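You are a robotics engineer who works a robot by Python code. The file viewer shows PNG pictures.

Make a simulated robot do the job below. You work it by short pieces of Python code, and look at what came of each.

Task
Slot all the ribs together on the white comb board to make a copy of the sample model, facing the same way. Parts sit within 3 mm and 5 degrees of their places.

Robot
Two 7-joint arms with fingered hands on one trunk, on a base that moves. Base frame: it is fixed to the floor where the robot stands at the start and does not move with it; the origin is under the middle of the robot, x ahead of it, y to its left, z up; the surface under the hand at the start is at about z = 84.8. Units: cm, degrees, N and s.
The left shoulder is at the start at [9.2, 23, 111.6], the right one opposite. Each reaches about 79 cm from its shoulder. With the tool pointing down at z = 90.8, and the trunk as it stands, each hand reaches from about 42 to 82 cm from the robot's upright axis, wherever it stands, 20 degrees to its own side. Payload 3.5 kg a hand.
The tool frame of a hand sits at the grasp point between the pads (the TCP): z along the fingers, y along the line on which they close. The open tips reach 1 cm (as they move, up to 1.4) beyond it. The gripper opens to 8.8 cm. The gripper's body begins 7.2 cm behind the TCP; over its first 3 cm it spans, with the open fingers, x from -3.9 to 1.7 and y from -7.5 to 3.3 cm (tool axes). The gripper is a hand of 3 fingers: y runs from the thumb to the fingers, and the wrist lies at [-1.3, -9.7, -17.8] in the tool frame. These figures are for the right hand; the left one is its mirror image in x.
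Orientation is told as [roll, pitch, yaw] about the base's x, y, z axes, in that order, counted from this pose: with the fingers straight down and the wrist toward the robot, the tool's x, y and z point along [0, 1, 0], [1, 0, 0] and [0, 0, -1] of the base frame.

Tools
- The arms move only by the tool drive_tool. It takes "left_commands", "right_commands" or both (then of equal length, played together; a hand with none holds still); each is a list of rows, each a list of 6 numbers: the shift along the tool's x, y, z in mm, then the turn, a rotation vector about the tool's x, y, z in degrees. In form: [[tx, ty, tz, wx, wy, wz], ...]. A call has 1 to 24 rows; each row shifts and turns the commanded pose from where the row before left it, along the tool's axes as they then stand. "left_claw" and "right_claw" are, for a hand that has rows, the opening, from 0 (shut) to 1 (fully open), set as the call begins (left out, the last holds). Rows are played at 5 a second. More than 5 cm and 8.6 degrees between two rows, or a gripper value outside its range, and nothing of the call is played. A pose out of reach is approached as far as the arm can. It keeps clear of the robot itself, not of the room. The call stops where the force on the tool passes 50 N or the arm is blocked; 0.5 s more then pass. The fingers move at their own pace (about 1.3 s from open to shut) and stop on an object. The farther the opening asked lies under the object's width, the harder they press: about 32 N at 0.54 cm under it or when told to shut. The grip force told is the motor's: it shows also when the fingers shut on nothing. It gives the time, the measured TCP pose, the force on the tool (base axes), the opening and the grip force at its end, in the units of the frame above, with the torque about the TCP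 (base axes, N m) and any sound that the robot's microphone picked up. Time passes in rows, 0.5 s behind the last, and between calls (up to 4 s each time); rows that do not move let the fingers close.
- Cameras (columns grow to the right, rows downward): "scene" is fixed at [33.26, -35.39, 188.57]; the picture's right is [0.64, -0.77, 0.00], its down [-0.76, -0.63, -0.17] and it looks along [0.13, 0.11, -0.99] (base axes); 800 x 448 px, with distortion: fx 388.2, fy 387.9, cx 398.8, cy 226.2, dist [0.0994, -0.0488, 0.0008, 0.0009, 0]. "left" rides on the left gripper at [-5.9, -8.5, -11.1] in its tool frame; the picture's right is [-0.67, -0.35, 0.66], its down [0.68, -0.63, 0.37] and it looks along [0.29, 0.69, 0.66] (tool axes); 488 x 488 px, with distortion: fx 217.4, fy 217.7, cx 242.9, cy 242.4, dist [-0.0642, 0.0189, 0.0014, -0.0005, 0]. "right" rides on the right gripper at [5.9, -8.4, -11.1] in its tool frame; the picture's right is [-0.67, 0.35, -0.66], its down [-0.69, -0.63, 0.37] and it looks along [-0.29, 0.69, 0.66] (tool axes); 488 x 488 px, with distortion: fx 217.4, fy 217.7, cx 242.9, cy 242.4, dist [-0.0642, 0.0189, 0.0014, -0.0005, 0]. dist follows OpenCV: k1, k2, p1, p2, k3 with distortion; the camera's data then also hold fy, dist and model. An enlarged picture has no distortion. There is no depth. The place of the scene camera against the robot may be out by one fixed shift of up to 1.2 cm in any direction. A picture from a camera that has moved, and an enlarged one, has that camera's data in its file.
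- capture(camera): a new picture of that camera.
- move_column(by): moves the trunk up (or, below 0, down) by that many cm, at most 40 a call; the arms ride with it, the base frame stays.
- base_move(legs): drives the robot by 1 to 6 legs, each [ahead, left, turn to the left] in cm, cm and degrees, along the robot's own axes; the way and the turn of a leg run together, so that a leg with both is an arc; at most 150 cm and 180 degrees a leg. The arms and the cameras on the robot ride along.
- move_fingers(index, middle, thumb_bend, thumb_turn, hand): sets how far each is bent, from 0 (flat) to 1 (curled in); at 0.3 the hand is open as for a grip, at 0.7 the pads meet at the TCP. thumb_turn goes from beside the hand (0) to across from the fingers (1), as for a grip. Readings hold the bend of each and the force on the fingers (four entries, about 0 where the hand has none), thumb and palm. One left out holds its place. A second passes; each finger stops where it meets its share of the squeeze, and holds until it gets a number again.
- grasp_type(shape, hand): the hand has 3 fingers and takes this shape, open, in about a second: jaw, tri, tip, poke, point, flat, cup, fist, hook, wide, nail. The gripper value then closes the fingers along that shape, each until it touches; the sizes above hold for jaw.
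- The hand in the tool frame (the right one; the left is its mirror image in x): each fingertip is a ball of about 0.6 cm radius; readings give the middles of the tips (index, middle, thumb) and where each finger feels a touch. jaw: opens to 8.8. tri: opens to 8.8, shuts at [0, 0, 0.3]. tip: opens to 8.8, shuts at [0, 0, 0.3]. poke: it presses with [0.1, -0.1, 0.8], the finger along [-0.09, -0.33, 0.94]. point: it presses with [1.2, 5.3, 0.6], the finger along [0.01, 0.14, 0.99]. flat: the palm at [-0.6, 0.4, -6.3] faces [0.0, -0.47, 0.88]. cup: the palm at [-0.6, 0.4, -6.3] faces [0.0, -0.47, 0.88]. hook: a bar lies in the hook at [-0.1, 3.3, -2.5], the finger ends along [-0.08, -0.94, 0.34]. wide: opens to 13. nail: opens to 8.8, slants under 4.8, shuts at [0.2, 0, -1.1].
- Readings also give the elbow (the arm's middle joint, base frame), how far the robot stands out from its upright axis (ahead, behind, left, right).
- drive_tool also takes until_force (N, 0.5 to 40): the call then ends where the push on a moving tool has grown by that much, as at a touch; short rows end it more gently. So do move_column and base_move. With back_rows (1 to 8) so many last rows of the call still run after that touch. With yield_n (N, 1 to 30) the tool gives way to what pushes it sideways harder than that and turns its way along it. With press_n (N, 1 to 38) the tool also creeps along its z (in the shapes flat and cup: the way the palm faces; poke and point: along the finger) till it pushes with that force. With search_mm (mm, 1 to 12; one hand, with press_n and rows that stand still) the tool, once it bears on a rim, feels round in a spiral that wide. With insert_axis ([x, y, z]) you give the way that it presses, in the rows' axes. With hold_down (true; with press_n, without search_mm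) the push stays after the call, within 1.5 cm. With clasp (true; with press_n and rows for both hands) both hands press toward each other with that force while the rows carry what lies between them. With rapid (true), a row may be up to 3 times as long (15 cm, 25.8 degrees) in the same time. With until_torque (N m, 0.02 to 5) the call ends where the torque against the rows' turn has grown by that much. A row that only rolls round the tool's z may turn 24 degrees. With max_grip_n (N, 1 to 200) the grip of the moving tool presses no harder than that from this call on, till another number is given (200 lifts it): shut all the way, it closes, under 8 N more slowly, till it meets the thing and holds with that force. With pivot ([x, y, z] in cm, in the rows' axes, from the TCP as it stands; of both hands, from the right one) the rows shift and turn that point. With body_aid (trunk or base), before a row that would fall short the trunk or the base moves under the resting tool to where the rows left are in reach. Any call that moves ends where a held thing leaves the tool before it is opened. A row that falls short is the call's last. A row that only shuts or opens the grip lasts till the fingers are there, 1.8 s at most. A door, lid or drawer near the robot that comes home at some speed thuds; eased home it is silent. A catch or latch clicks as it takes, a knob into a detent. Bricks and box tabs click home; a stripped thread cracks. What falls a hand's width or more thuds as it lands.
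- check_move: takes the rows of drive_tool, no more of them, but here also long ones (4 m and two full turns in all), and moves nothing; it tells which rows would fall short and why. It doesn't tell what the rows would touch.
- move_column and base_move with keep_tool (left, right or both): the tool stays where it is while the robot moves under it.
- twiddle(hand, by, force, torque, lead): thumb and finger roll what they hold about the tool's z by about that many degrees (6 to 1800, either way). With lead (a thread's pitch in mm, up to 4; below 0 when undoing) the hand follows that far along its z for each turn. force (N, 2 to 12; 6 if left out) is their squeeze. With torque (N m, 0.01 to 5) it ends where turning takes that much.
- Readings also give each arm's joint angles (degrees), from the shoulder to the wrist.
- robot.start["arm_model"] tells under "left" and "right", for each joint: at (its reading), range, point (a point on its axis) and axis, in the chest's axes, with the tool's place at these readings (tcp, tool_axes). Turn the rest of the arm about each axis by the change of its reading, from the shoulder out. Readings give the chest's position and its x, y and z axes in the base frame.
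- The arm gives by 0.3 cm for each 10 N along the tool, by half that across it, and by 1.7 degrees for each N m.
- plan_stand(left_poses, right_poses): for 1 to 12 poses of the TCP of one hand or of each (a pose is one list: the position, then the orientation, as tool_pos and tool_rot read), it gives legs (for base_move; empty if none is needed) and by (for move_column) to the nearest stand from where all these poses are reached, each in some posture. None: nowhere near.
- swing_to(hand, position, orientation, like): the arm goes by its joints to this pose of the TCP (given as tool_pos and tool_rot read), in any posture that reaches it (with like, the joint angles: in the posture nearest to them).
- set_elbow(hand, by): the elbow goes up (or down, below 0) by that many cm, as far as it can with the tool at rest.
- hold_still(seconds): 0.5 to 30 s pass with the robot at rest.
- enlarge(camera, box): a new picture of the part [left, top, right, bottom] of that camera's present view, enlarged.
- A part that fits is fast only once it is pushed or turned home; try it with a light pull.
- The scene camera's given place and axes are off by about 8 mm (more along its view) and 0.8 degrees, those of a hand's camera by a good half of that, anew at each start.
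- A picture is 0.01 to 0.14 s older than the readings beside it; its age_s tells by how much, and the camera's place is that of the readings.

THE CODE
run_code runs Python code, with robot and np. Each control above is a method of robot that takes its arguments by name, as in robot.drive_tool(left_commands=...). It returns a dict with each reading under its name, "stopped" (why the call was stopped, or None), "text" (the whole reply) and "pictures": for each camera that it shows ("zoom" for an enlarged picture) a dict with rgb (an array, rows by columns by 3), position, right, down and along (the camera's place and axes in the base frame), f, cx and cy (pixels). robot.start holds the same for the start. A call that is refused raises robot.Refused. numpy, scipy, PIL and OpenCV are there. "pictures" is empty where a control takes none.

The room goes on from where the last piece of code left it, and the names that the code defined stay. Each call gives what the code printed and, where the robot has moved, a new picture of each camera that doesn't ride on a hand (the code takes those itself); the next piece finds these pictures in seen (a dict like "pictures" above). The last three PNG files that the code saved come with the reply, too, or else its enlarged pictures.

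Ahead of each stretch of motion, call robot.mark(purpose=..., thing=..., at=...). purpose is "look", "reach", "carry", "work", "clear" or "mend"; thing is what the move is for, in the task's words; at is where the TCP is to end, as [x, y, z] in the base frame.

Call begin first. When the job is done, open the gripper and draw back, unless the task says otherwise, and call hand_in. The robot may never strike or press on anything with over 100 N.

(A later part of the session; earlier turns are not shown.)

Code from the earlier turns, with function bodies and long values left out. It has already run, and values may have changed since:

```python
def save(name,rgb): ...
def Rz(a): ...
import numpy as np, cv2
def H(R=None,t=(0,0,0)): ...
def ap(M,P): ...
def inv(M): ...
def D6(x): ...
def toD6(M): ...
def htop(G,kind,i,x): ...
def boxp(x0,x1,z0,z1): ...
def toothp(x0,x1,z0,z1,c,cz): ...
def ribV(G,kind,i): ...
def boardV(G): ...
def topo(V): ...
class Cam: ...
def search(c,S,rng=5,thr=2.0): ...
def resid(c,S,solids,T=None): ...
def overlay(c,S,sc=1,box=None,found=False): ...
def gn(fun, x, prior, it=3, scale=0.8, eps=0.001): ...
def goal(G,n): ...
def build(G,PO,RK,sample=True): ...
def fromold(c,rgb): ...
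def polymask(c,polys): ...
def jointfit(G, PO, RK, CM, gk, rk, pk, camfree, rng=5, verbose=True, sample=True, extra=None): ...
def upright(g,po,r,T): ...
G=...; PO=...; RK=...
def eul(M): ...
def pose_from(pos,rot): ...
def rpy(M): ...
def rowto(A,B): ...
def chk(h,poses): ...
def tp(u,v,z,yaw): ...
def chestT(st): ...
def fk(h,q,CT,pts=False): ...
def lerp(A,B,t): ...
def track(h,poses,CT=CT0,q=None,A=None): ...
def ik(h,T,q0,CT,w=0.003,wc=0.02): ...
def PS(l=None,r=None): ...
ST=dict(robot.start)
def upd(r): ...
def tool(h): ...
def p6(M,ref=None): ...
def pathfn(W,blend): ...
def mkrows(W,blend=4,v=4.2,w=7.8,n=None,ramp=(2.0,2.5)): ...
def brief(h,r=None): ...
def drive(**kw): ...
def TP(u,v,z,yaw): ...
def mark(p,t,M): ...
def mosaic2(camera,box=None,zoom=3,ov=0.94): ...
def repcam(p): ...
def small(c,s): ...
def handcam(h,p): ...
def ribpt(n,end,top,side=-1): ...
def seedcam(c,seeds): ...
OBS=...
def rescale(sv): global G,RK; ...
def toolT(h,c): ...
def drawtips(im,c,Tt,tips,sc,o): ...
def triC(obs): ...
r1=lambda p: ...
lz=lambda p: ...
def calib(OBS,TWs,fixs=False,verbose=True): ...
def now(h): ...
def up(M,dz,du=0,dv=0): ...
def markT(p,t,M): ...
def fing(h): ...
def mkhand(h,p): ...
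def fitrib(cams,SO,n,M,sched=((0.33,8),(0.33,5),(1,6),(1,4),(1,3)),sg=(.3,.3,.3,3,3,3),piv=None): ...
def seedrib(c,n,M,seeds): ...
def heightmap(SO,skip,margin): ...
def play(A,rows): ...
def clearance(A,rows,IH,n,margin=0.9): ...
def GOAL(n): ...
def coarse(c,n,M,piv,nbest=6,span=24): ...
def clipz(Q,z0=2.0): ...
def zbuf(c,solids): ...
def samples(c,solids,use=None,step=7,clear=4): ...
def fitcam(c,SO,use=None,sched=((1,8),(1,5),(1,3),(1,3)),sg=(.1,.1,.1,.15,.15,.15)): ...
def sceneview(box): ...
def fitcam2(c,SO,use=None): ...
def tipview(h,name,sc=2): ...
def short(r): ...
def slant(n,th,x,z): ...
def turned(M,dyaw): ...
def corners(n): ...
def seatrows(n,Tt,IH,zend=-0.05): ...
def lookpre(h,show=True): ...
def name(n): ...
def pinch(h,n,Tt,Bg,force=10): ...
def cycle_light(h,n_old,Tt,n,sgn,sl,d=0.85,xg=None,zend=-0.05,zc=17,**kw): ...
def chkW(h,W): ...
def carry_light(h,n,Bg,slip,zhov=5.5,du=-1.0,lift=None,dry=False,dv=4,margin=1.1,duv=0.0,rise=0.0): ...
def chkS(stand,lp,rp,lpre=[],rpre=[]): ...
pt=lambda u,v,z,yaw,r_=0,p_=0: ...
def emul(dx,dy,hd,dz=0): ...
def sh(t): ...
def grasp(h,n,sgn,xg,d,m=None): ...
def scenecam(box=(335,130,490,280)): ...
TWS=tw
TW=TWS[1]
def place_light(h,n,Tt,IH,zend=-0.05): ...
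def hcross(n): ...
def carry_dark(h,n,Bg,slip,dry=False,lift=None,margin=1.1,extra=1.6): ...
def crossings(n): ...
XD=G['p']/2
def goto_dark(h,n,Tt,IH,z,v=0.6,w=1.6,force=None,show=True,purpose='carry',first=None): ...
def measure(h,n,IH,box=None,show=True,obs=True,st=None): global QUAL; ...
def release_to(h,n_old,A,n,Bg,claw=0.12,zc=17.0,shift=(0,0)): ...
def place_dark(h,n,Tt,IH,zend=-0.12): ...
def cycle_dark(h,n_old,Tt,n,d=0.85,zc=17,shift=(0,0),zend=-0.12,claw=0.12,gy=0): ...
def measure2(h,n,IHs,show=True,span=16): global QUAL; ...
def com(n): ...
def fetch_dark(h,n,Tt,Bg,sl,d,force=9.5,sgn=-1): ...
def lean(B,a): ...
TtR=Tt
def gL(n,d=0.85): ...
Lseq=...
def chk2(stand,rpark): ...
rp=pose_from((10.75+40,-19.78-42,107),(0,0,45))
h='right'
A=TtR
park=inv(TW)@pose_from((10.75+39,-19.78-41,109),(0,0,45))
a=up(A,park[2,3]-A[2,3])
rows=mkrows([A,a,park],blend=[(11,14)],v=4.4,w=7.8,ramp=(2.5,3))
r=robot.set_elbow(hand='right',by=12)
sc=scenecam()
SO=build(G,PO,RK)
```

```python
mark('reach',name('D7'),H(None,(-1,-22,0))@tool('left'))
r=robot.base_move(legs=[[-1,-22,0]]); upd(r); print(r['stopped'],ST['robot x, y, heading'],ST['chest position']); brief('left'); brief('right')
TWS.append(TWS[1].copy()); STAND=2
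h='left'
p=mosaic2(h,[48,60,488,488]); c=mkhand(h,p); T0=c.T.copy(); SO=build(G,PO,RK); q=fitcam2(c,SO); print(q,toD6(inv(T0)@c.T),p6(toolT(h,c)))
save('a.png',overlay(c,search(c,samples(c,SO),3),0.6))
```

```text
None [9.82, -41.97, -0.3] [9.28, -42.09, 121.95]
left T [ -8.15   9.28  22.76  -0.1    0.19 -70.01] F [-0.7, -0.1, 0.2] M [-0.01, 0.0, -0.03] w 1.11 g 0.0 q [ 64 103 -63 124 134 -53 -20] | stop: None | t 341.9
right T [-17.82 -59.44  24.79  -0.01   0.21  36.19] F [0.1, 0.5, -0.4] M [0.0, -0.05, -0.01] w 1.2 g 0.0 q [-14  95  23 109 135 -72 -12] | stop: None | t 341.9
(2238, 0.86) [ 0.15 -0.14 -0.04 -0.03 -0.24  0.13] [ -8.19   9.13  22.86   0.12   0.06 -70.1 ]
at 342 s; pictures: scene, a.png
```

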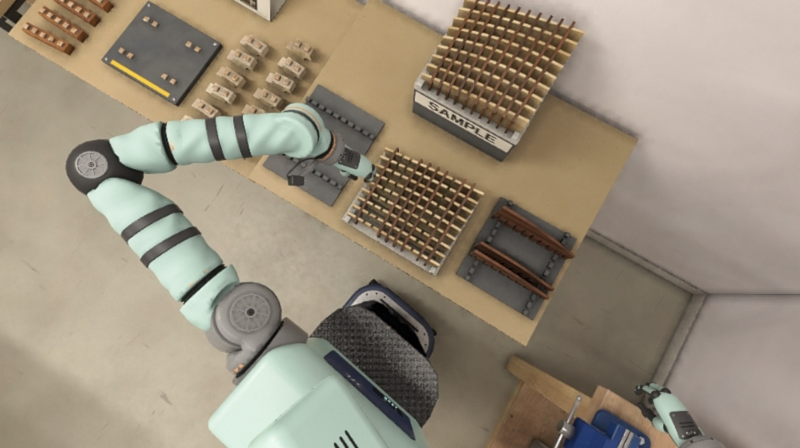

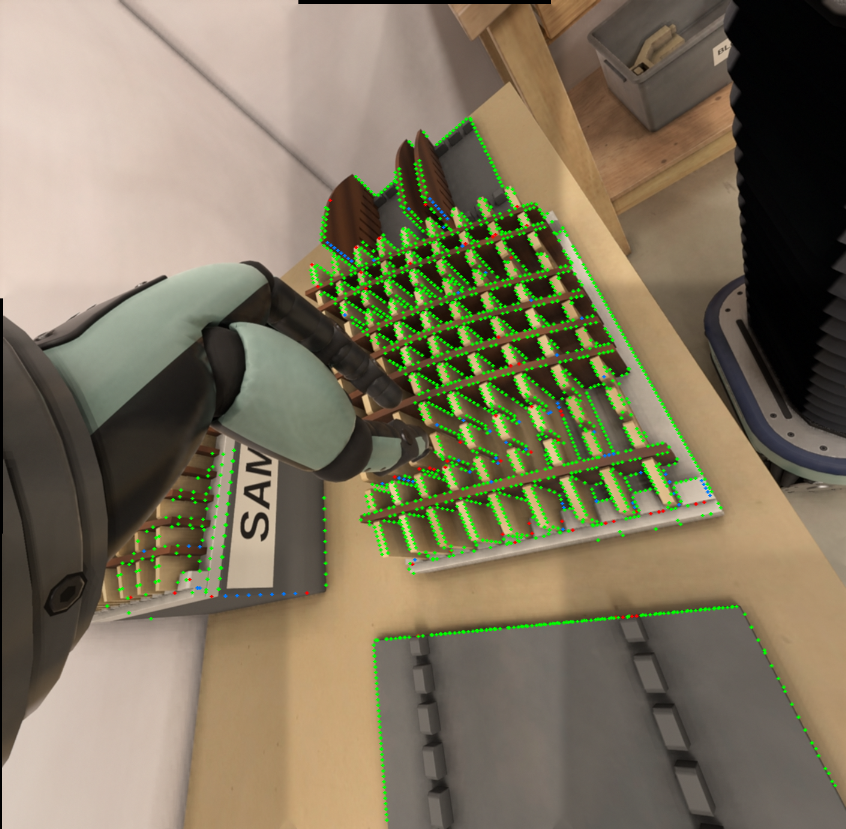

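```python
OBS.append(dict(h=h,rep=repcam(p),T=c.T,tool=tool(h),st=STAND))
n='D7'; d_=0.85; Bg=PO[n]@grasp(h,n,1,XD,d_); slL=np.array([0,0,0,3.6,-0.3,2.0])
A=toolT(h,c); P1=up(Bg,2.6); b=up(P1,7)
rows=mkrows([A,b,P1],blend=[(9,6)],v=4.2,w=7.8,ramp=(2.5,2.5)); print(len(rows))
t=robot.check_move(left_commands=rows)['text']; print(t[:200])
r,rows2,IHp=carry_dark(h,n,Bg,slL,dry=True,extra=2.0)
if 'every row' in t:
    markT('reach',name(n),P1); r=drive(left_commands=rows); brief(h); fing(h)
    Tt,c,q=lookpre(h); print('pre-grasp error',toD6(inv(P1)@Tt))
    M,Ss,qq,sd=fitrib([c],build(G,PO,RK),n,PO[n],sched=((1,5),(1,3))); print(qq,toD6(inv(PO[n])@M))
```

```text
14
every row is in reach
left fingertips at the last pose, as now bent (base frame): [[68.6, -51.5, 97.6], [67.0, -50.9, 102.0], [66.1, -51.7, 97.7]]
lift 14.5 rows 20 clear [15.22 15.93 15.98 13.82  7.55  1.45  1.45  1.45  1.46  1.46  1.46  2.09  2.21  2.21  2.01  1.55]
left T [  5.91 -30.99  13.8   -0.01   0.2   -0.01] F [-0.2, 0.4, 0.5] M [0.0, 0.0, 0.0] w 1.12 g 0.1 q [ 92   8 -83  58  79 -87 110] | stop: None | t 345.7
tips [[-0.16, 1.22, 0.39], [0.71, -0.24, -3.98], [-0.05, -1.28, 0.29]] ff [0.0, 0.1, 0.0, 0.1, 0.1, 0.0] bend [0.63, 0.93, 0.64, 1.0] {'left_touch': [[-0.13, 0.29, 0.39], None, [-0.1, -0.24, 0.31]]}
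cam (2136, 0.8) [-0.29  0.23 -0.16 -0.08 -0.01 -0.  ] tool [  5.83 -30.91  13.88  -0.09   0.19  -0.09]
pre-grasp error [ 0.33  0.13 -0.1   0.22 -0.09  0.11]
(527, 0.94) [-0.   -0.02 -0.04 -0.05  0.11  0.02]
at 346 s; pictures: scene, a.png
```

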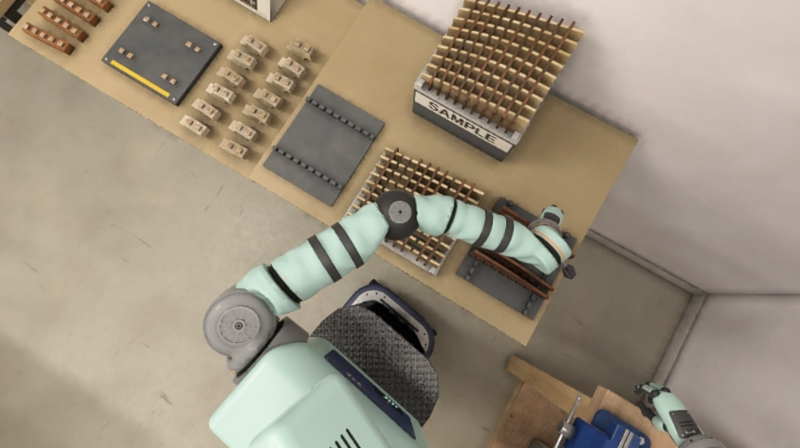

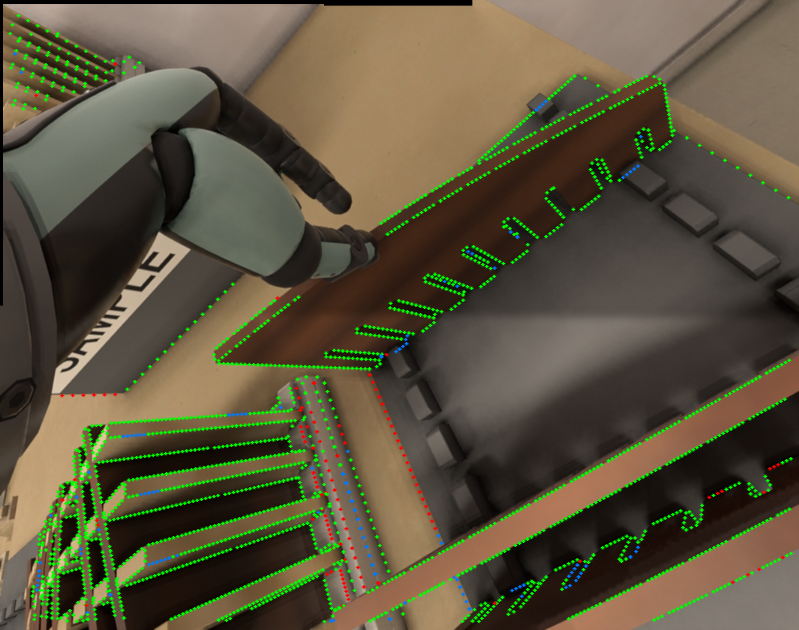

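```python
print(ST['left_elbow'])
Tt,IH,ok=fetch_dark(h,n,Tt,Bg,slL,d_,sgn=1); print(ok,QUAL,ST['left_elbow'])
```

```text
[44.33, -26.15, 121.2]
lift 14.5 rows 20 clear [15.22 15.93 15.98 13.82  7.55  1.45  1.45  1.45  1.46  1.46  1.46  2.09  2.21  2.21  2.01  1.55]
left T [  5.6  -31.15  11.02   0.09   0.2   -0.01] F [-0.8, -0.5, 0.6] M [0.0, 0.0, 0.0] w 1.12 g 0.0 q [ 91   6 -85  55  78 -84 110] | stop: None | t 347.3
left T [  5.59 -31.15  11.03   0.09   0.2   -0.01] F [1.3, 0.6, -0.1] M [-0.01, -0.02, 0.0] w 0.02 g 9.2 q [ 91   6 -85  55  78 -84 110] | stop: None | t 348.2
tips [[-0.1, 0.52, 0.41], [0.69, -0.27, -4.13], [0.02, -0.94, 0.18]] ff [6.7, 0.0, 0.0, 0.1, 6.7, 0.0] bend [0.68, 0.94, 0.69, 1.0] {'left_touch': [[-0.15, 0.24, 0.35], None, [0.03, -0.39, 0.28]]}
lift 14.5 rows 20 clear [15.22 15.93 15.98 13.82  7.55  1.45  1.45  1.45  1.46  1.46  1.46  2.09  2.21  2.21  2.01  1.55]
left T [ -3.38  -8.17  25.75   0.3   -3.01 -87.71] F [0.5, -0.4, -1.1] M [0.02, 0.0, -0.01] w 0.02 g 9.7 q [ 69  62 -48 107 126 -77  -2] | stop: None | t 353.4
tips [[-0.36, 0.52, 0.36], [0.71, -0.19, -4.93], [-0.25, -0.76, 0.18]] ff [10.1, 0.0, 0.0, 0.1, 10.0, 0.1] bend [0.68, 1.0, 0.69, 1.0] {'left_touch': [[-0.39, 0.18, 0.38], None, [-0.35, -0.46, 0.29]]}
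cam (2567, 0.78) [ 0.17  0.13 -0.11 -0.09 -0.15  0.03] rib (663, 0.96) slip [ -0.26  -0.05  -0.09   2.83   1.16 -11.03]
near foot [-0.49  2.63 14.49] slot top y 2.44 | far foot [-0.82 -0.92 14.06] slot top y -1.28 | rot [  3.22   0.99 -10.75] | h8 12.4
slip vs grasp [-0.26  0.03  0.09  6.41 -1.76 13.  ] pinch in rib [ 1.46  0.05 10.6 ]
False (0.78, 0.96) [36.75, 2.55, 121.24]
at 353 s; pictures: scene, a.png
```

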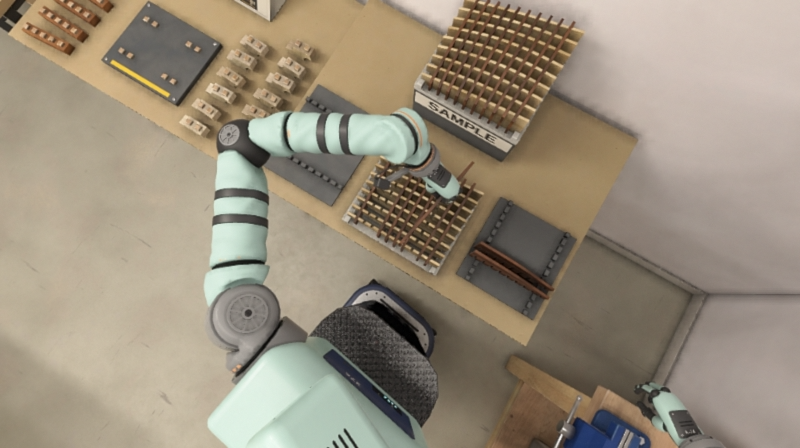

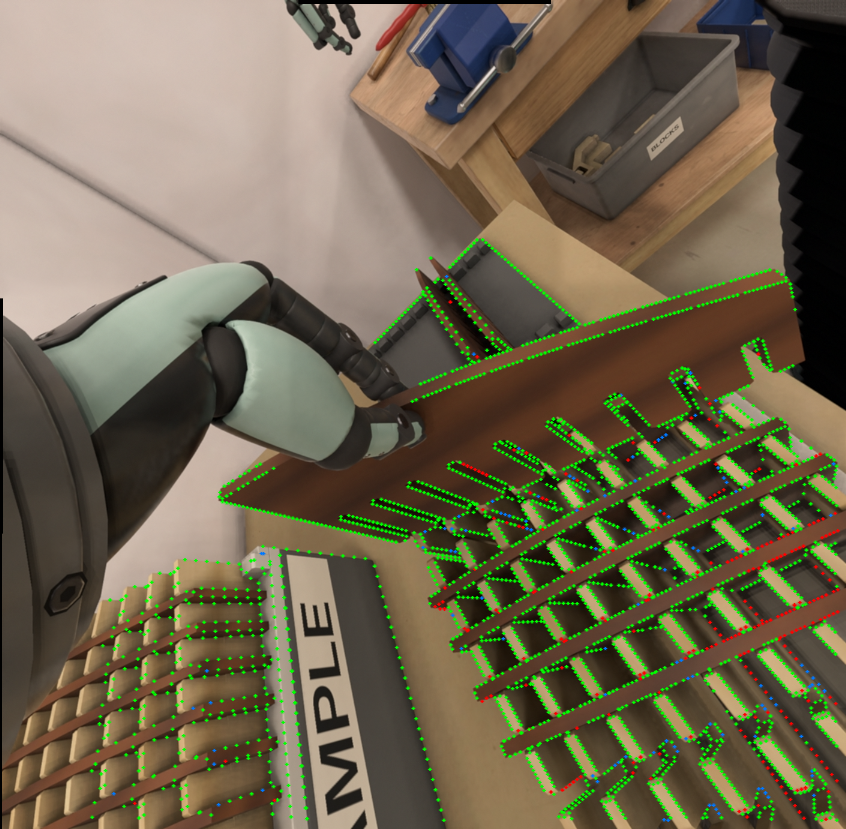

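```python
markT('mend',name(n),Tt)
r=drive(left_commands=[[0.]*6]*5,max_grip_n=8); brief(h); fing(h)
IHs=IH; Tt,IH,c=measure(h,n,IH)
if QUAL[1]<0.6: Tt,IH,c=measure2(h,n,IHs)
crossings(n); print(inv(IH)[:3,3])
```

```text
left T [ -3.39  -8.17  25.76   0.3   -3.01 -87.71] F [-0.1, 0.7, -1.0] M [-0.01, -0.02, 0.02] w 0.02 g 8.4 q [ 69  62 -48 107 126 -77  -2] | stop: None | t 354.7
tips [[-0.07, 0.48, 0.49], [0.71, -0.19, -4.93], [-0.49, -0.64, 0.34]] ff [7.9, 0.0, 0.0, 0.1, 7.6, 0.1] bend [0.67, 1.0, 0.69, 0.99] {'left_touch': [[-0.16, 0.2, 0.39], None, [-0.23, -0.43, 0.28]]}
cam (2589, 0.73) [ 0.13  0.07 -0.12 -0.12 -0.13  0.05] rib (615, 0.12) slip [-0.4  -0.08 -0.52 -1.2  -2.39  1.62]
cam (2577, 0.81) rib (657, 0.91) slip [-0.12  0.1  -0.04 -2.26  1.15 38.65]
near foot [ 0.39 -4.92 14.41] slot top y -4.98 | far foot [-1.85  4.03 14.13] slot top y 3.93 | rot [ 1.3   1.2  27.95] | h8 12.4
[ 1.49 -0.1  10.63]
at 355 s; pictures: scene, a.png
```

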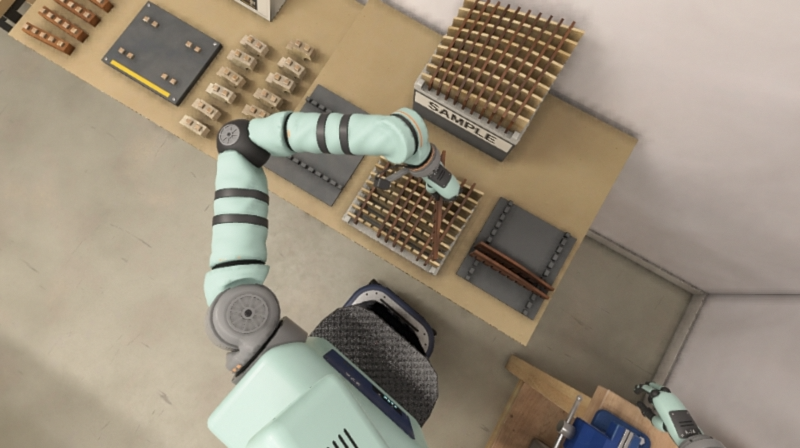

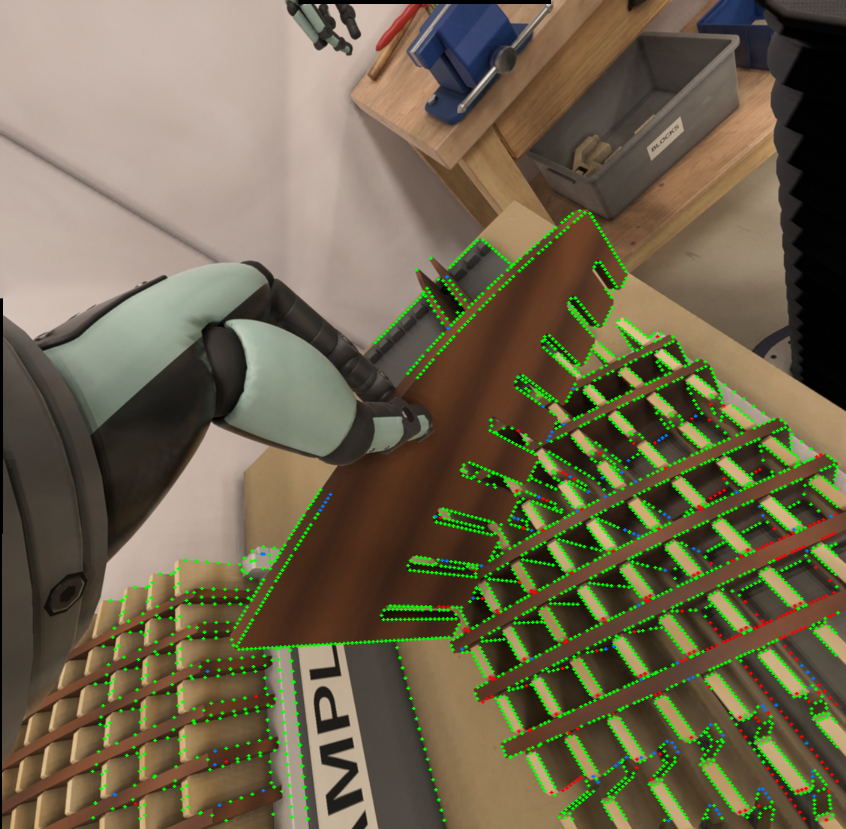

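```python
prev=None
for i in range(5):
    r=robot.hold_still(seconds=0.7); upd(r); tp_=np.array(ST['left_fingertips']); print(ST['clock'],tp_[0],tp_[2],ST['left_finger forces'])
    if prev is not None and np.abs(tp_-prev)[[0,2],0].max()<0.04: break
    prev=tp_
IHn=D6(slL)@inv(grasp(h,n,1,XD+0.25,d_))
Tt,IH,c=measure2(h,n,IHn); crossings(n); print(inv(IH)[:3,3])
```

```text
355.4 [-0.07  0.48  0.49] [-0.28 -0.81  0.3 ] [8.2, 0.0, 0.1, 0.1, 8.2, 0.0]
356.1 [-0.07  0.48  0.49] [-0.28 -0.81  0.3 ] [8.2, 0.0, 0.0, 0.0, 8.1, 0.1]
cam (2615, 0.81) rib (641, 0.94) slip [ 0.12  0.03 -0.03  0.13  0.11  9.38]
near foot [-0.29 -1.69 14.24] slot top y -1.72 | far foot [-0.56  1.52 14.3 ] slot top y 1.46 | rot [ 0.52 -0.13  9.66] | h8 12.4
[ 1.35 -0.06 10.6 ]
at 356 s; pictures: scene, a.png
```

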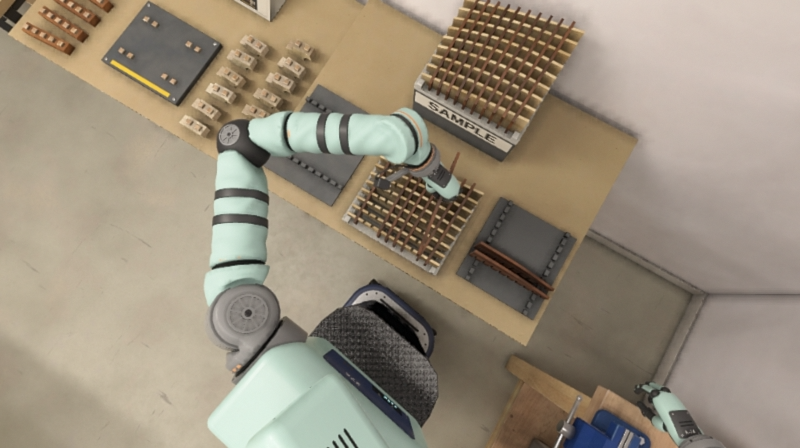

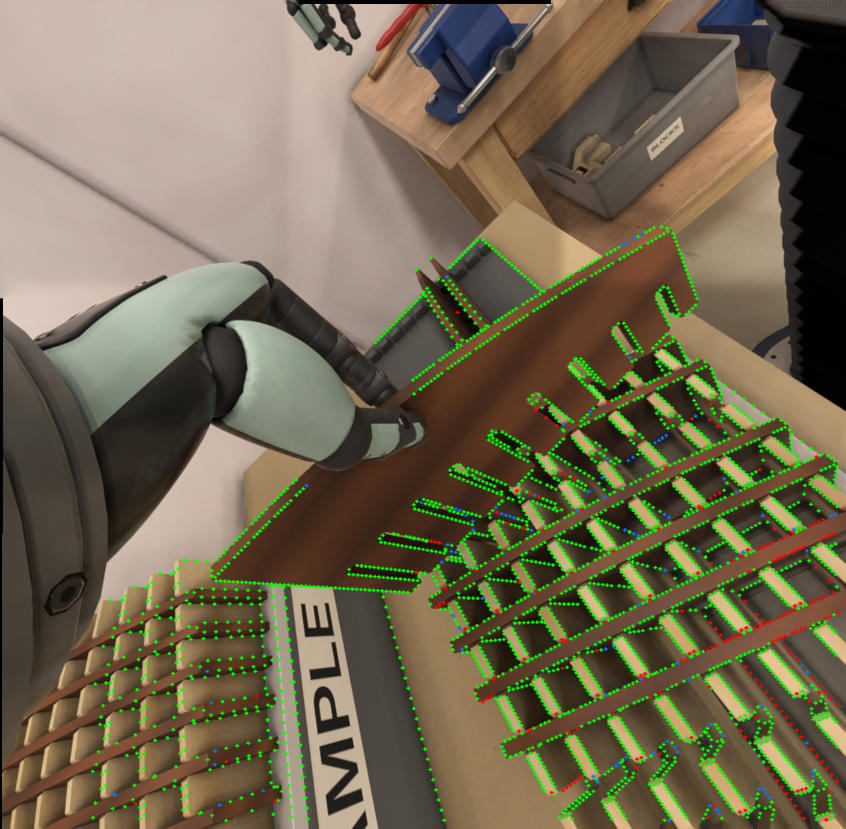

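```python
h8=hcross(n).max(); Gp=up(GOAL(n),h8+1.0)@inv(IH); rows=mkrows([Tt,Gp],v=0.3,w=1.1,ramp=(3,3)); print(len(rows))
markT('mend',name(n),Gp); r=drive(left_commands=rows); brief(h); fing(h)
IHs=IH; Tt,IH,c=measure(h,n,IH)
if QUAL[1]<0.6: Tt,IH,c=measure2(h,n,IHs)
crossings(n); print(inv(IH)[:3,3])
```

```text
12
left T [ -2.86  -8.18  24.87   0.3   -3.81 -97.51] F [-0.1, -0.1, -0.6] M [0.01, 0.0, -0.02] w 0.07 g 7.7 q [ 68  59 -48 101 133 -82 -14] | stop: None | t 358.9
tips [[-0.07, 0.48, 0.49], [0.71, -0.19, -4.93], [0.07, -0.81, 0.22]] ff [8.4, 0.0, 0.0, 0.0, 8.1, 0.0] bend [0.68, 1.0, 0.68, 1.0] {'left_touch': [[-0.06, 0.19, 0.35], None, [-0.11, -0.39, 0.29]]}
cam (2431, 0.78) [ 0.14  0.12 -0.06 -0.02 -0.04  0.09] rib (645, 0.95) slip [  0.07  -0.04   0.01   0.92  -1.05 -12.28]
near foot [ 0.67  2.37 13.17] slot top y 2.34 | far foot [ 0.22 -1.73 13.53] slot top y -1.79 | rot [  0.72  -1.17 -12.4 ] | h8 12.4
[ 1.28 -0.04 10.59]
at 359 s; pictures: scene, a.png
```

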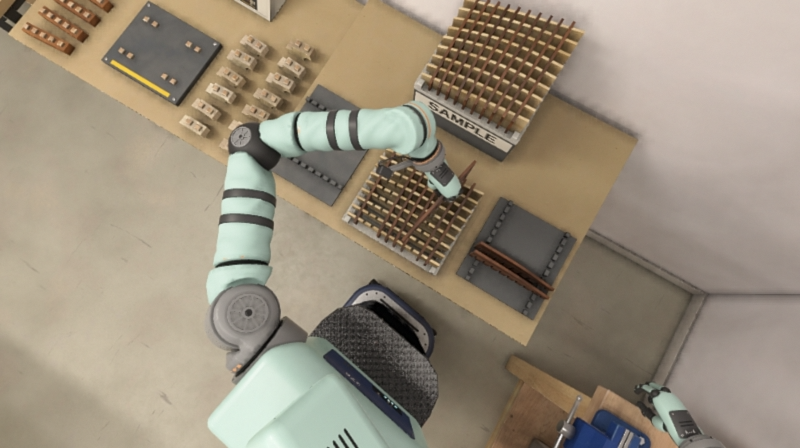

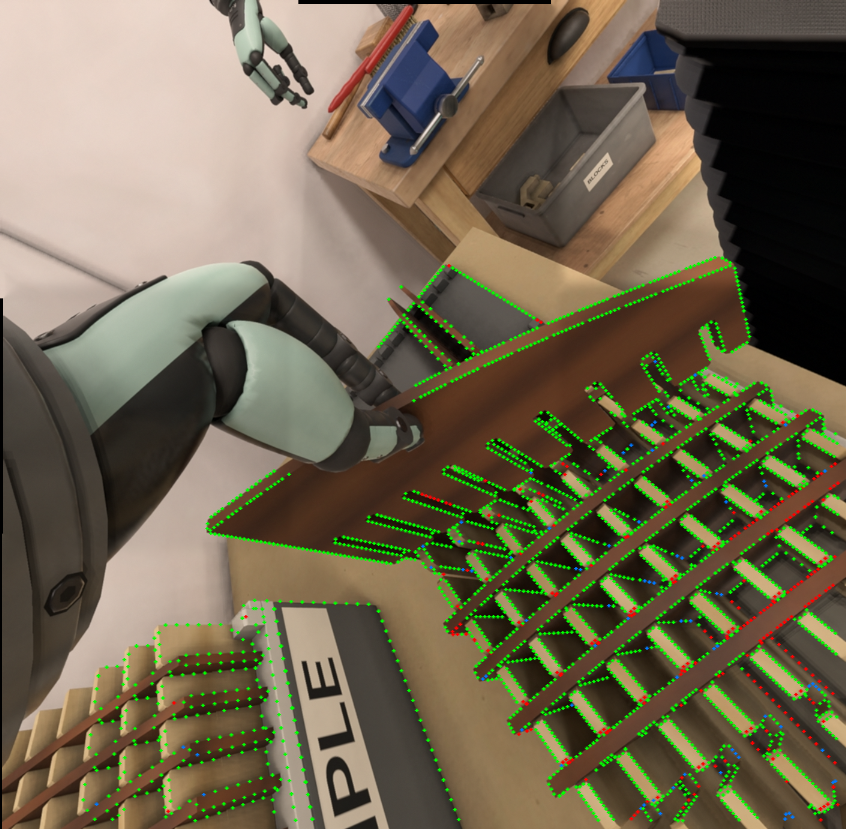

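```python
def meas(h,n,IH):
    Tt,IH2,c=measure(h,n,IH)
    if QUAL[1]<0.6: Tt,IH2,c=measure2(h,n,IH)
    s=toD6(inv(IH)@IH2); d=crossings(n); return Tt,IH2,s,d
for i in range(3):
    r=robot.hold_still(seconds=0.8); upd(r); fing(h)
    Tt,IH,s,d=meas(h,n,IH)
    if abs(s[5])<0.3: break
print(s)
```

```text
tips [[-0.07, 0.48, 0.49], [0.71, -0.19, -4.93], [0.07, -0.81, 0.22]] ff [8.3, 0.1, 0.1, 0.0, 8.3, 0.0] bend [0.68, 1.0, 0.68, 1.0] {'left_touch': [[-0.09, 0.17, 0.33], None, [-0.07, -0.45, 0.36]]}
cam (2439, 0.78) [ 0.15  0.12 -0.07 -0.02 -0.06  0.09] rib (646, 0.96) slip [ 0.    0.    0.   -0.08  0.24  0.04]
near foot [ 0.62  2.37 13.22] slot top y 2.34 | far foot [ 0.18 -1.71 13.5 ] slot top y -1.77 | rot [  0.66  -0.94 -12.35] | h8 12.4
[-0.04 -0.01  0.01 -0.08  0.24  0.04]
at 360 s; pictures: scene, a.png
```

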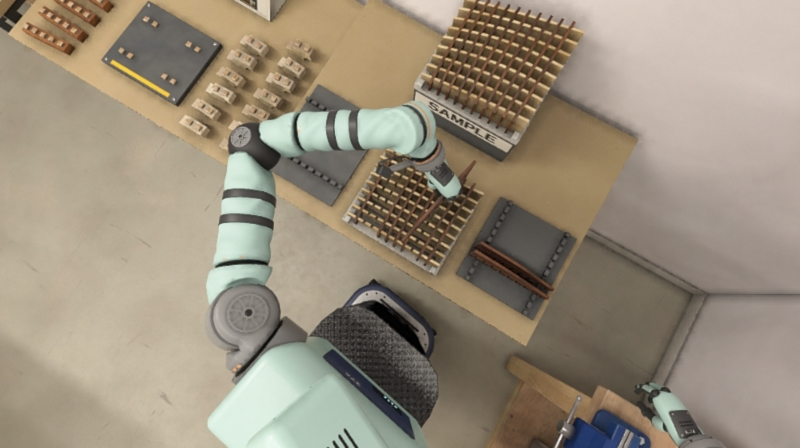

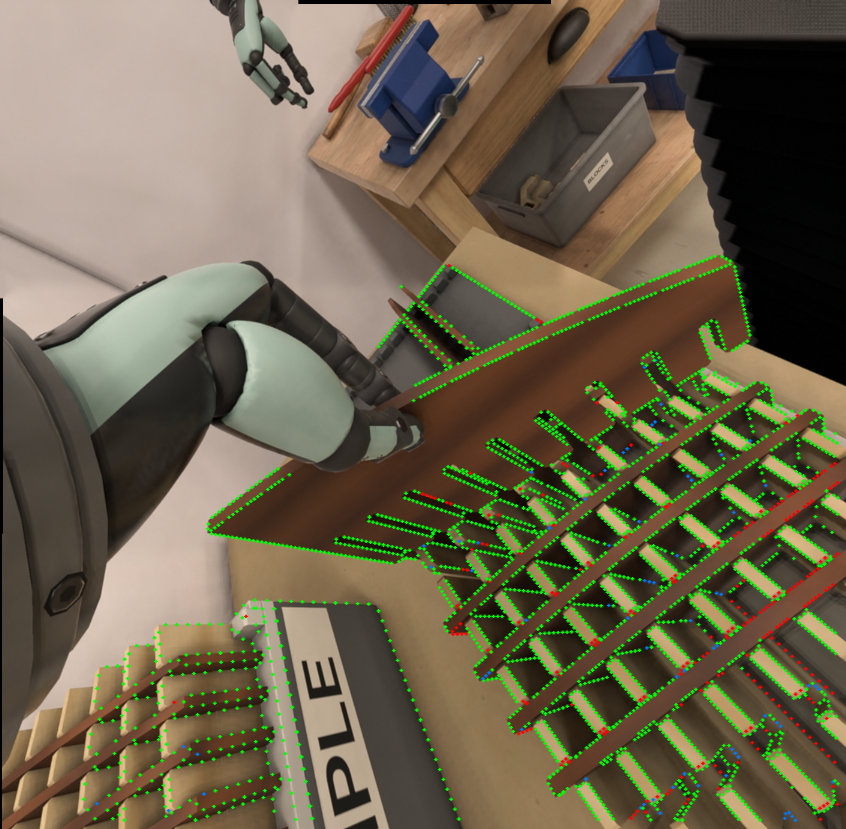

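```python
print([round(htop(G,'D',j,G['Ld']),2) for j in (6,7,8)])
Gp=up(GOAL(n),h8+0.7)@inv(IH); rows=mkrows([Tt,Gp],v=0.3,w=1.0,ramp=(3,3)); print(len(rows))
markT('mend',name(n),Gp); r=drive(left_commands=rows); brief(h); fing(h)
Tt,IH,s,d=meas(h,n,IH); print(inv(IH)[:3,3])
```

```text
[np.float64(11.9), np.float64(12.56), np.float64(13.21)]
16
left T [ -2.96  -8.21  24.76  -0.6   -4.51 -85.21] F [0.7, 0.0, -1.0] M [0.01, 0.01, 0.0] w 0.07 g 8.1 q [ 67  62 -48 107 124 -74  -2] | stop: None | t 363.3
tips [[-0.07, 0.48, 0.49], [0.71, -0.19, -4.93], [0.07, -0.81, 0.22]] ff [8.3, 0.0, 0.0, 0.1, 8.2, 0.1] bend [0.68, 1.0, 0.68, 1.0] {'left_touch': [[-0.06, 0.15, 0.23], None, [-0.1, -0.33, 0.29]]}
cam (2592, 0.79) [ 0.09  0.06 -0.15 -0.08 -0.13  0.14] rib (650, 0.95) slip [-0.01 -0.   -0.01  0.06 -0.29  0.02]
near foot [ 0.14 -0.02 13.05] slot top y -0.03 | far foot [ 0.14 -0.05 13.14] slot top y -0.06 | rot [ 0.16 -0.28 -0.07] | h8 12.4
[ 1.28 -0.04 10.6 ]
at 363 s; pictures: scene, a.png
```

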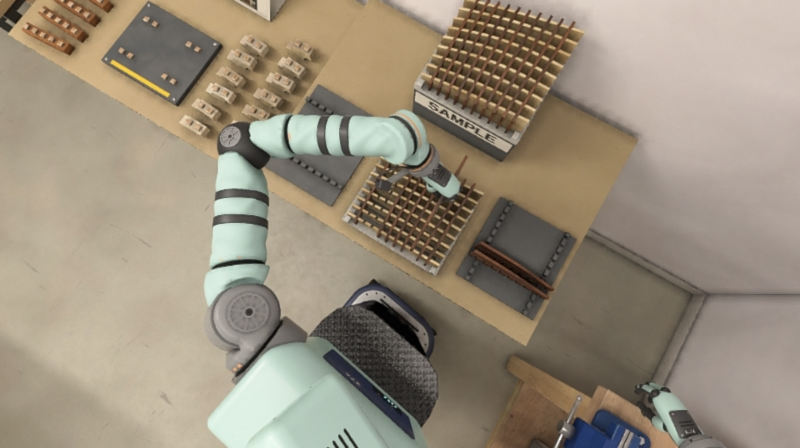

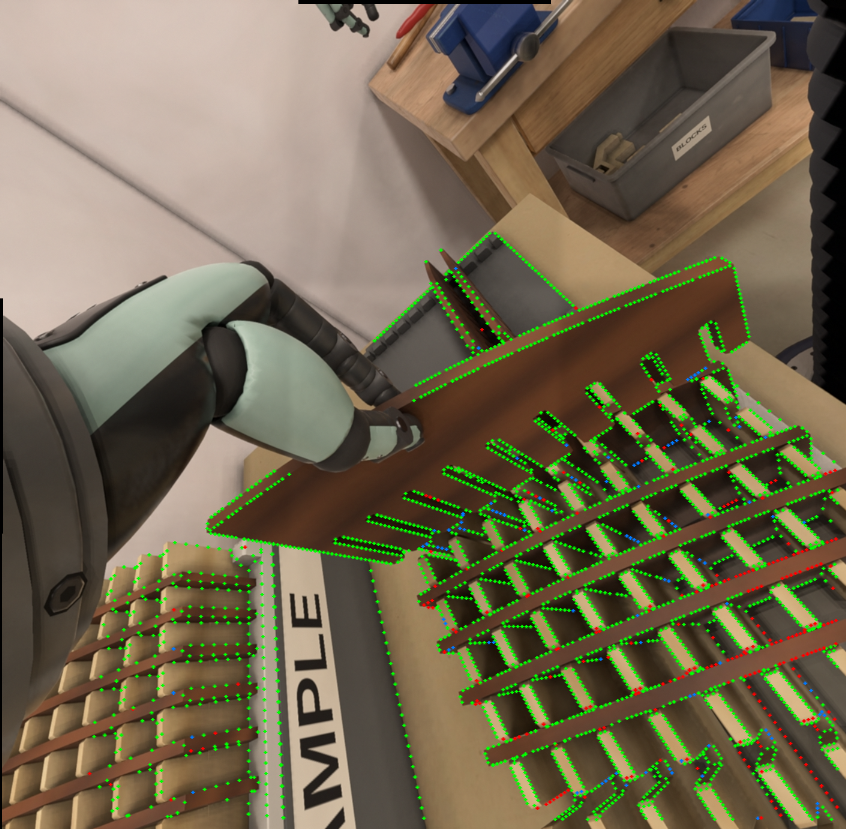

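```python
def slide(h,n,Tt,IH,zend):
    Gp=up(GOAL(n),zend)@inv(IH); Wm=up(Gp,Tt[2,3]-Gp[2,3]-0.15)
    rows=[rowto(Tt,lerp(Tt,Wm,0.5)),rowto(lerp(Tt,Wm,0.5),Wm)]+mkrows([Wm,Gp],v=0.75,ramp=(2,2)); markT('work',name(n),Gp)
    r=drive(**{h+'_commands':rows},until_force=4); brief(h); fing(h)
    Tt,IH,s,d=meas(h,n,IH); return Tt,IH,d
Tt,IH,d=slide(h,n,Tt,IH,0.3)
```

```text
left T [ -3.09  -8.11  11.97  -1.    -4.71 -85.11] F [0.9, 0.1, -1.1] M [0.0, 0.0, 0.04] w 0.07 g 8.4 q [ 52  56 -51 104 110 -64 -12] | stop: None | t 369.3
tips [[-0.07, 0.48, 0.49], [0.71, -0.19, -4.93], [0.07, -0.81, 0.22]] ff [8.4, 0.0, 0.0, 0.0, 8.2, 0.0] bend [0.69, 1.0, 0.68, 1.0] {'left_touch': [[-0.12, 0.26, 0.23], None, [-0.11, -0.37, 0.32]]}
cam (3439, 0.71) [-0.   -0.03 -0.25 -0.12  0.09 -0.05] rib (221, 0.99) slip [-0.03  0.03  0.   -0.11 -1.18  0.07]
near foot [ 0.03 -0.02  0.23] slot top y -0.01 | far foot [ 0.03 -0.01  0.5 ] slot top y 0.01 | rot [-0.11 -0.82  0.04] | h8 12.4
at 369 s; pictures: scene, a.png
```

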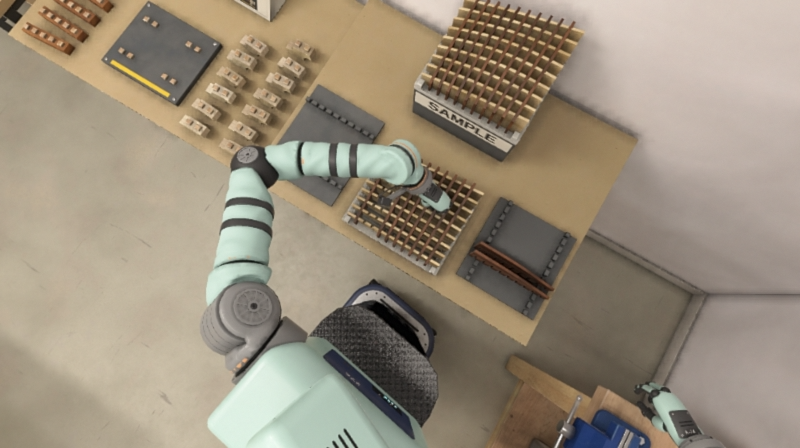

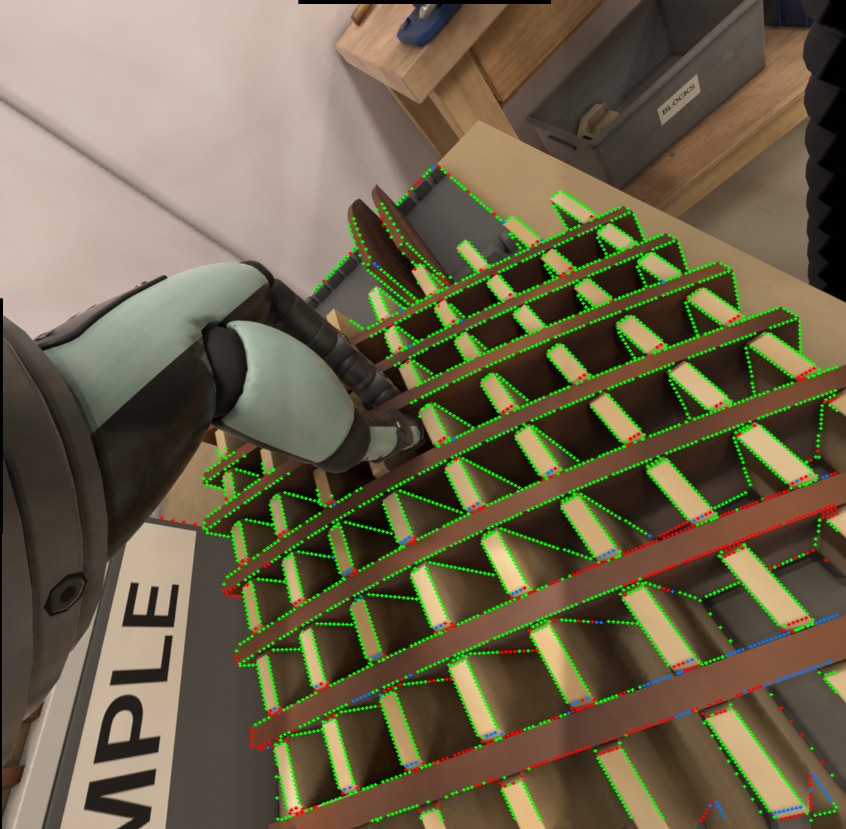

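```python
PO['D7']=GOAL('D7'); n='D2'; Bg=PO[n]@grasp(h,n,1,XD,d_)
release_to(h,'D7',Tt,n,Bg,zc=17,claw=0.125)
Tt,c,q=lookpre(h); print('pre-grasp error',toD6(inv(up(Bg,2.6))@Tt))
SO=build(G,PO,RK)
for n_ in ('D2','D1'):
    M,Ss,qq,sd=fitrib([c],SO,n_,PO[n_],sched=((1,5),(1,3))); print(n_,qq,toD6(inv(PO[n_])@M))
sc=scenecam(); M,Ss,qq,sd=fitrib([sc],SO,'D7',GOAL('D7'),sched=((1,5),(1,3))); print('D7',qq,toD6(inv(GOAL('D7'))@M))
save('b.png',sceneview([330,130,600,330]).rgb)
```

```text
open 1.12 [0.7, 0.1, 0.0, 0.1, 0.0, 0.0] [[-0.11, 1.13, 0.28], [0.66, -0.29, -4.24], [0.03, -1.34, 0.3]]
left T [ -3.89 -31.42  11.05   0.19  -0.1    0.09] F [0.2, -0.4, -0.4] M [0.06, 0.01, 0.01] w 1.28 g 0.0 q [  81    7  -74   79   73 -111  131] | stop: None | t 374.4
cam (2401, 0.81) [-0.34  0.15 -0.08  0.    0.07 -0.05] tool [ -3.78 -31.26  11.29  -0.02   0.02   0.08]
pre-grasp error [-0.02  0.07 -0.1   0.06 -0.02 -0.08]
D2 (260, 0.98) [-0.   -0.02 -0.02 -0.15  0.28 -0.08]
D1 (521, 0.91) [-0.   -0.   -0.01 -0.06  0.17 -0.03]
D7 (94, 0.54) [-0.04 -0.02  0.06 -0.22  0.14 -0.06]
at 374 s; pictures: scene, a.png, b.png
```

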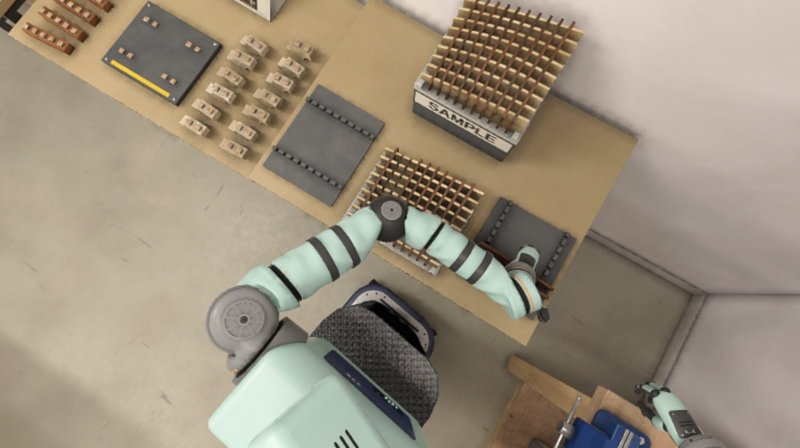

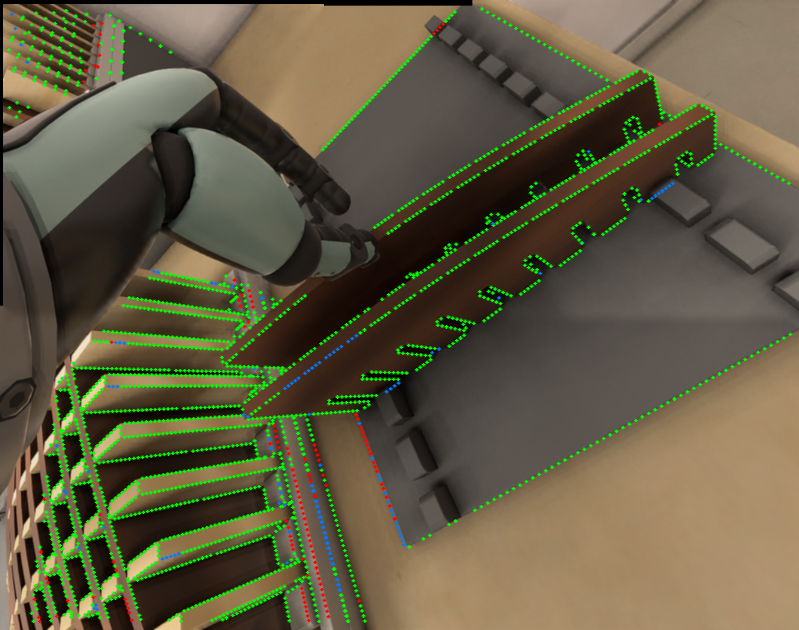

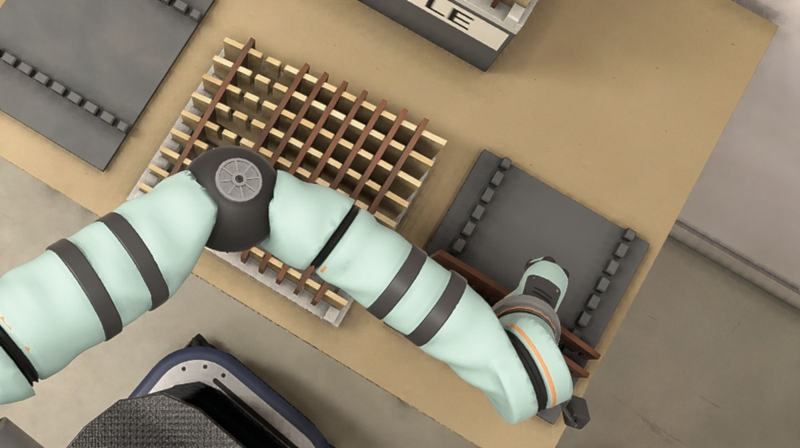

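```python
print(ST['left_elbow'])
if ST['left_elbow'][2]>111:
    Tt,IH,ok=fetch_dark(h,n,Tt,Bg,slL,d_,force=8.2,sgn=1); print(ok,QUAL,ST['left_elbow'])
```

```text
[43.34, -24.81, 115.5]
lift 13.5 rows 21 clear [7.5  7.21 2.97 2.13 1.66 1.76 1.82 2.03 2.31 2.54 2.86 3.02 3.53 4.1  3.59 2.14 1.44]
left T [ -3.97 -31.16   8.48   0.19  -0.2   -0.01] F [-0.2, -0.4, 0.1] M [0.03, -0.02, -0.02] w 1.28 g 0.0 q [  78    6  -76   77   70 -107  130] | stop: None | t 376.0
left T [ -3.93 -31.19   8.49   0.19  -0.2   -0.01] F [0.2, 0.4, 0.2] M [0.02, -0.03, -0.01] w 0.08 g 8.4 q [  78    6  -76   77   70 -107  130] | stop: None | t 377.3
tips [[-0.11, 0.63, 0.35], [0.71, -0.3, -4.44], [0.0, -0.69, 0.24]] ff [7.5, 0.0, 0.0, 0.0, 7.5, 0.0] bend [0.68, 0.96, 0.7, 1.0] {'left_touch': [[-0.12, 0.41, 0.42], None, [0.04, -0.25, 0.18]]}
lift 13.5 rows 21 clear [7.5  7.21 2.97 2.13 1.66 1.76 1.82 2.03 2.31 2.54 2.86 3.02 3.53 4.1  3.59 2.14 1.44]
left T [ -3.05   3.66  19.93   0.1   -4.11 -87.71] F [0.0, 0.3, -0.7] M [-0.03, -0.02, 0.0] w 0.0 g 8.1 q [ 40  66 -23 106 130 -90 -16] | stop: None | t 382.0
tips [[-0.11, 0.63, 0.35], [0.7, -0.17, -5.0], [-0.02, -0.6, 0.2]] ff [7.7, 0.0, 0.0, 0.0, 7.7, 0.0] bend [0.67, 1.0, 0.7, 1.0] {'left_touch': [[0.01, 0.38, 0.31], None, [0.07, -0.22, 0.32]]}
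cam (2565, 0.81) [ 0.14 -0.07 -0.18 -0.08 -0.24  0.08] rib (568, 0.95) slip [ 0.02 -0.16 -0.08  0.03 -0.18  0.92]
near foot [ 0.14 -0.5  10.86] slot top y -0.48 | far foot [ 0.14 -0.14 10.99] slot top y -0.11 | rot [-0.41 -0.4   1.07] | h8 9.3
slip vs grasp [ 0.01  0.16  0.09  3.63 -0.09  1.08] pinch in rib [1.21 0.11 8.  ]
True (0.81, 0.95) [29.23, 7.13, 114.26]
at 382 s; pictures: scene, a.png
```

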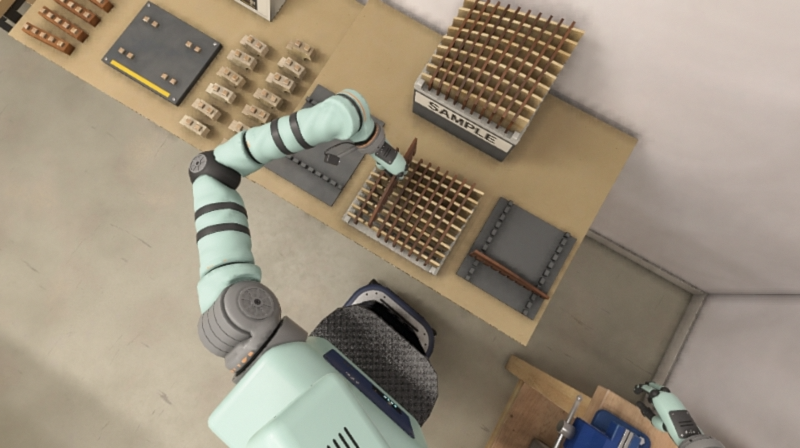

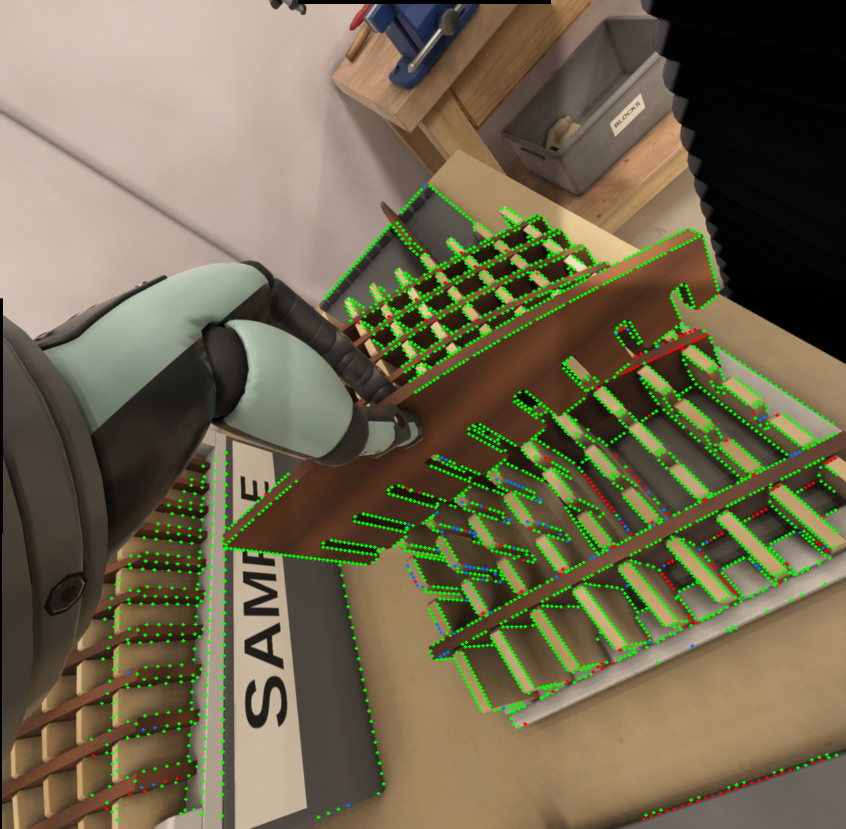

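```python
Tt,IH,ok=place_dark(h,n,Tt,IH,zend=0.85); print(ok,QUAL)
```

```text
left T [ -3.25   4.09  18.71  -0.1   -3.51 -88.81] F [0.4, -1.0, -0.8] M [0.02, 0.01, 0.01] w 0.0 g 8.0 q [ 39  65 -23 105 130 -90 -17] | stop: None | t 383.6
cam (2483, 0.82) [ 0.13 -0.08 -0.08 -0.02 -0.21  0.13] rib (567, 0.9) slip [ 0.    0.01  0.01  0.05 -0.15 -0.03]
near foot [-0.09  0.14  9.73] slot top y 0.13 | far foot [-0.09  0.15  9.78] slot top y 0.13 | rot [ 0.19 -0.18  0.03] | h8 9.3
left T [ -3.09   3.96   9.75  -0.2   -3.51 -88.91] F [-0.7, -0.1, -0.9] M [0.04, 0.03, 0.0] w 0.01 g 8.4 q [ 30  57 -24 101 119 -86 -27] | stop: None | t 388.1
tips [[-0.11, 0.63, 0.35], [0.7, -0.17, -5.0], [-0.14, -0.67, 0.27]] ff [7.5, 0.0, 0.1, 0.1, 7.9, 0.1] bend [0.67, 1.0, 0.7, 1.0] {'left_touch': [[-0.06, 0.38, 0.26], None, [-0.13, -0.23, 0.28]]}
cam (3372, 0.79) [ 0.16 -0.06 -0.12  0.06 -0.05  0.02] rib (293, 0.96) slip [-0.02 -0.01 -0.01  0.24 -0.05 -0.05]
near foot [0.03 0.02 0.92] slot top y 0.01 | far foot [0.03 0.03 0.94] slot top y -0.00 | rot [ 0.39 -0.06  0.02] | h8 9.3
True (0.79, 0.96)
at 388 s; pictures: scene, a.png
```

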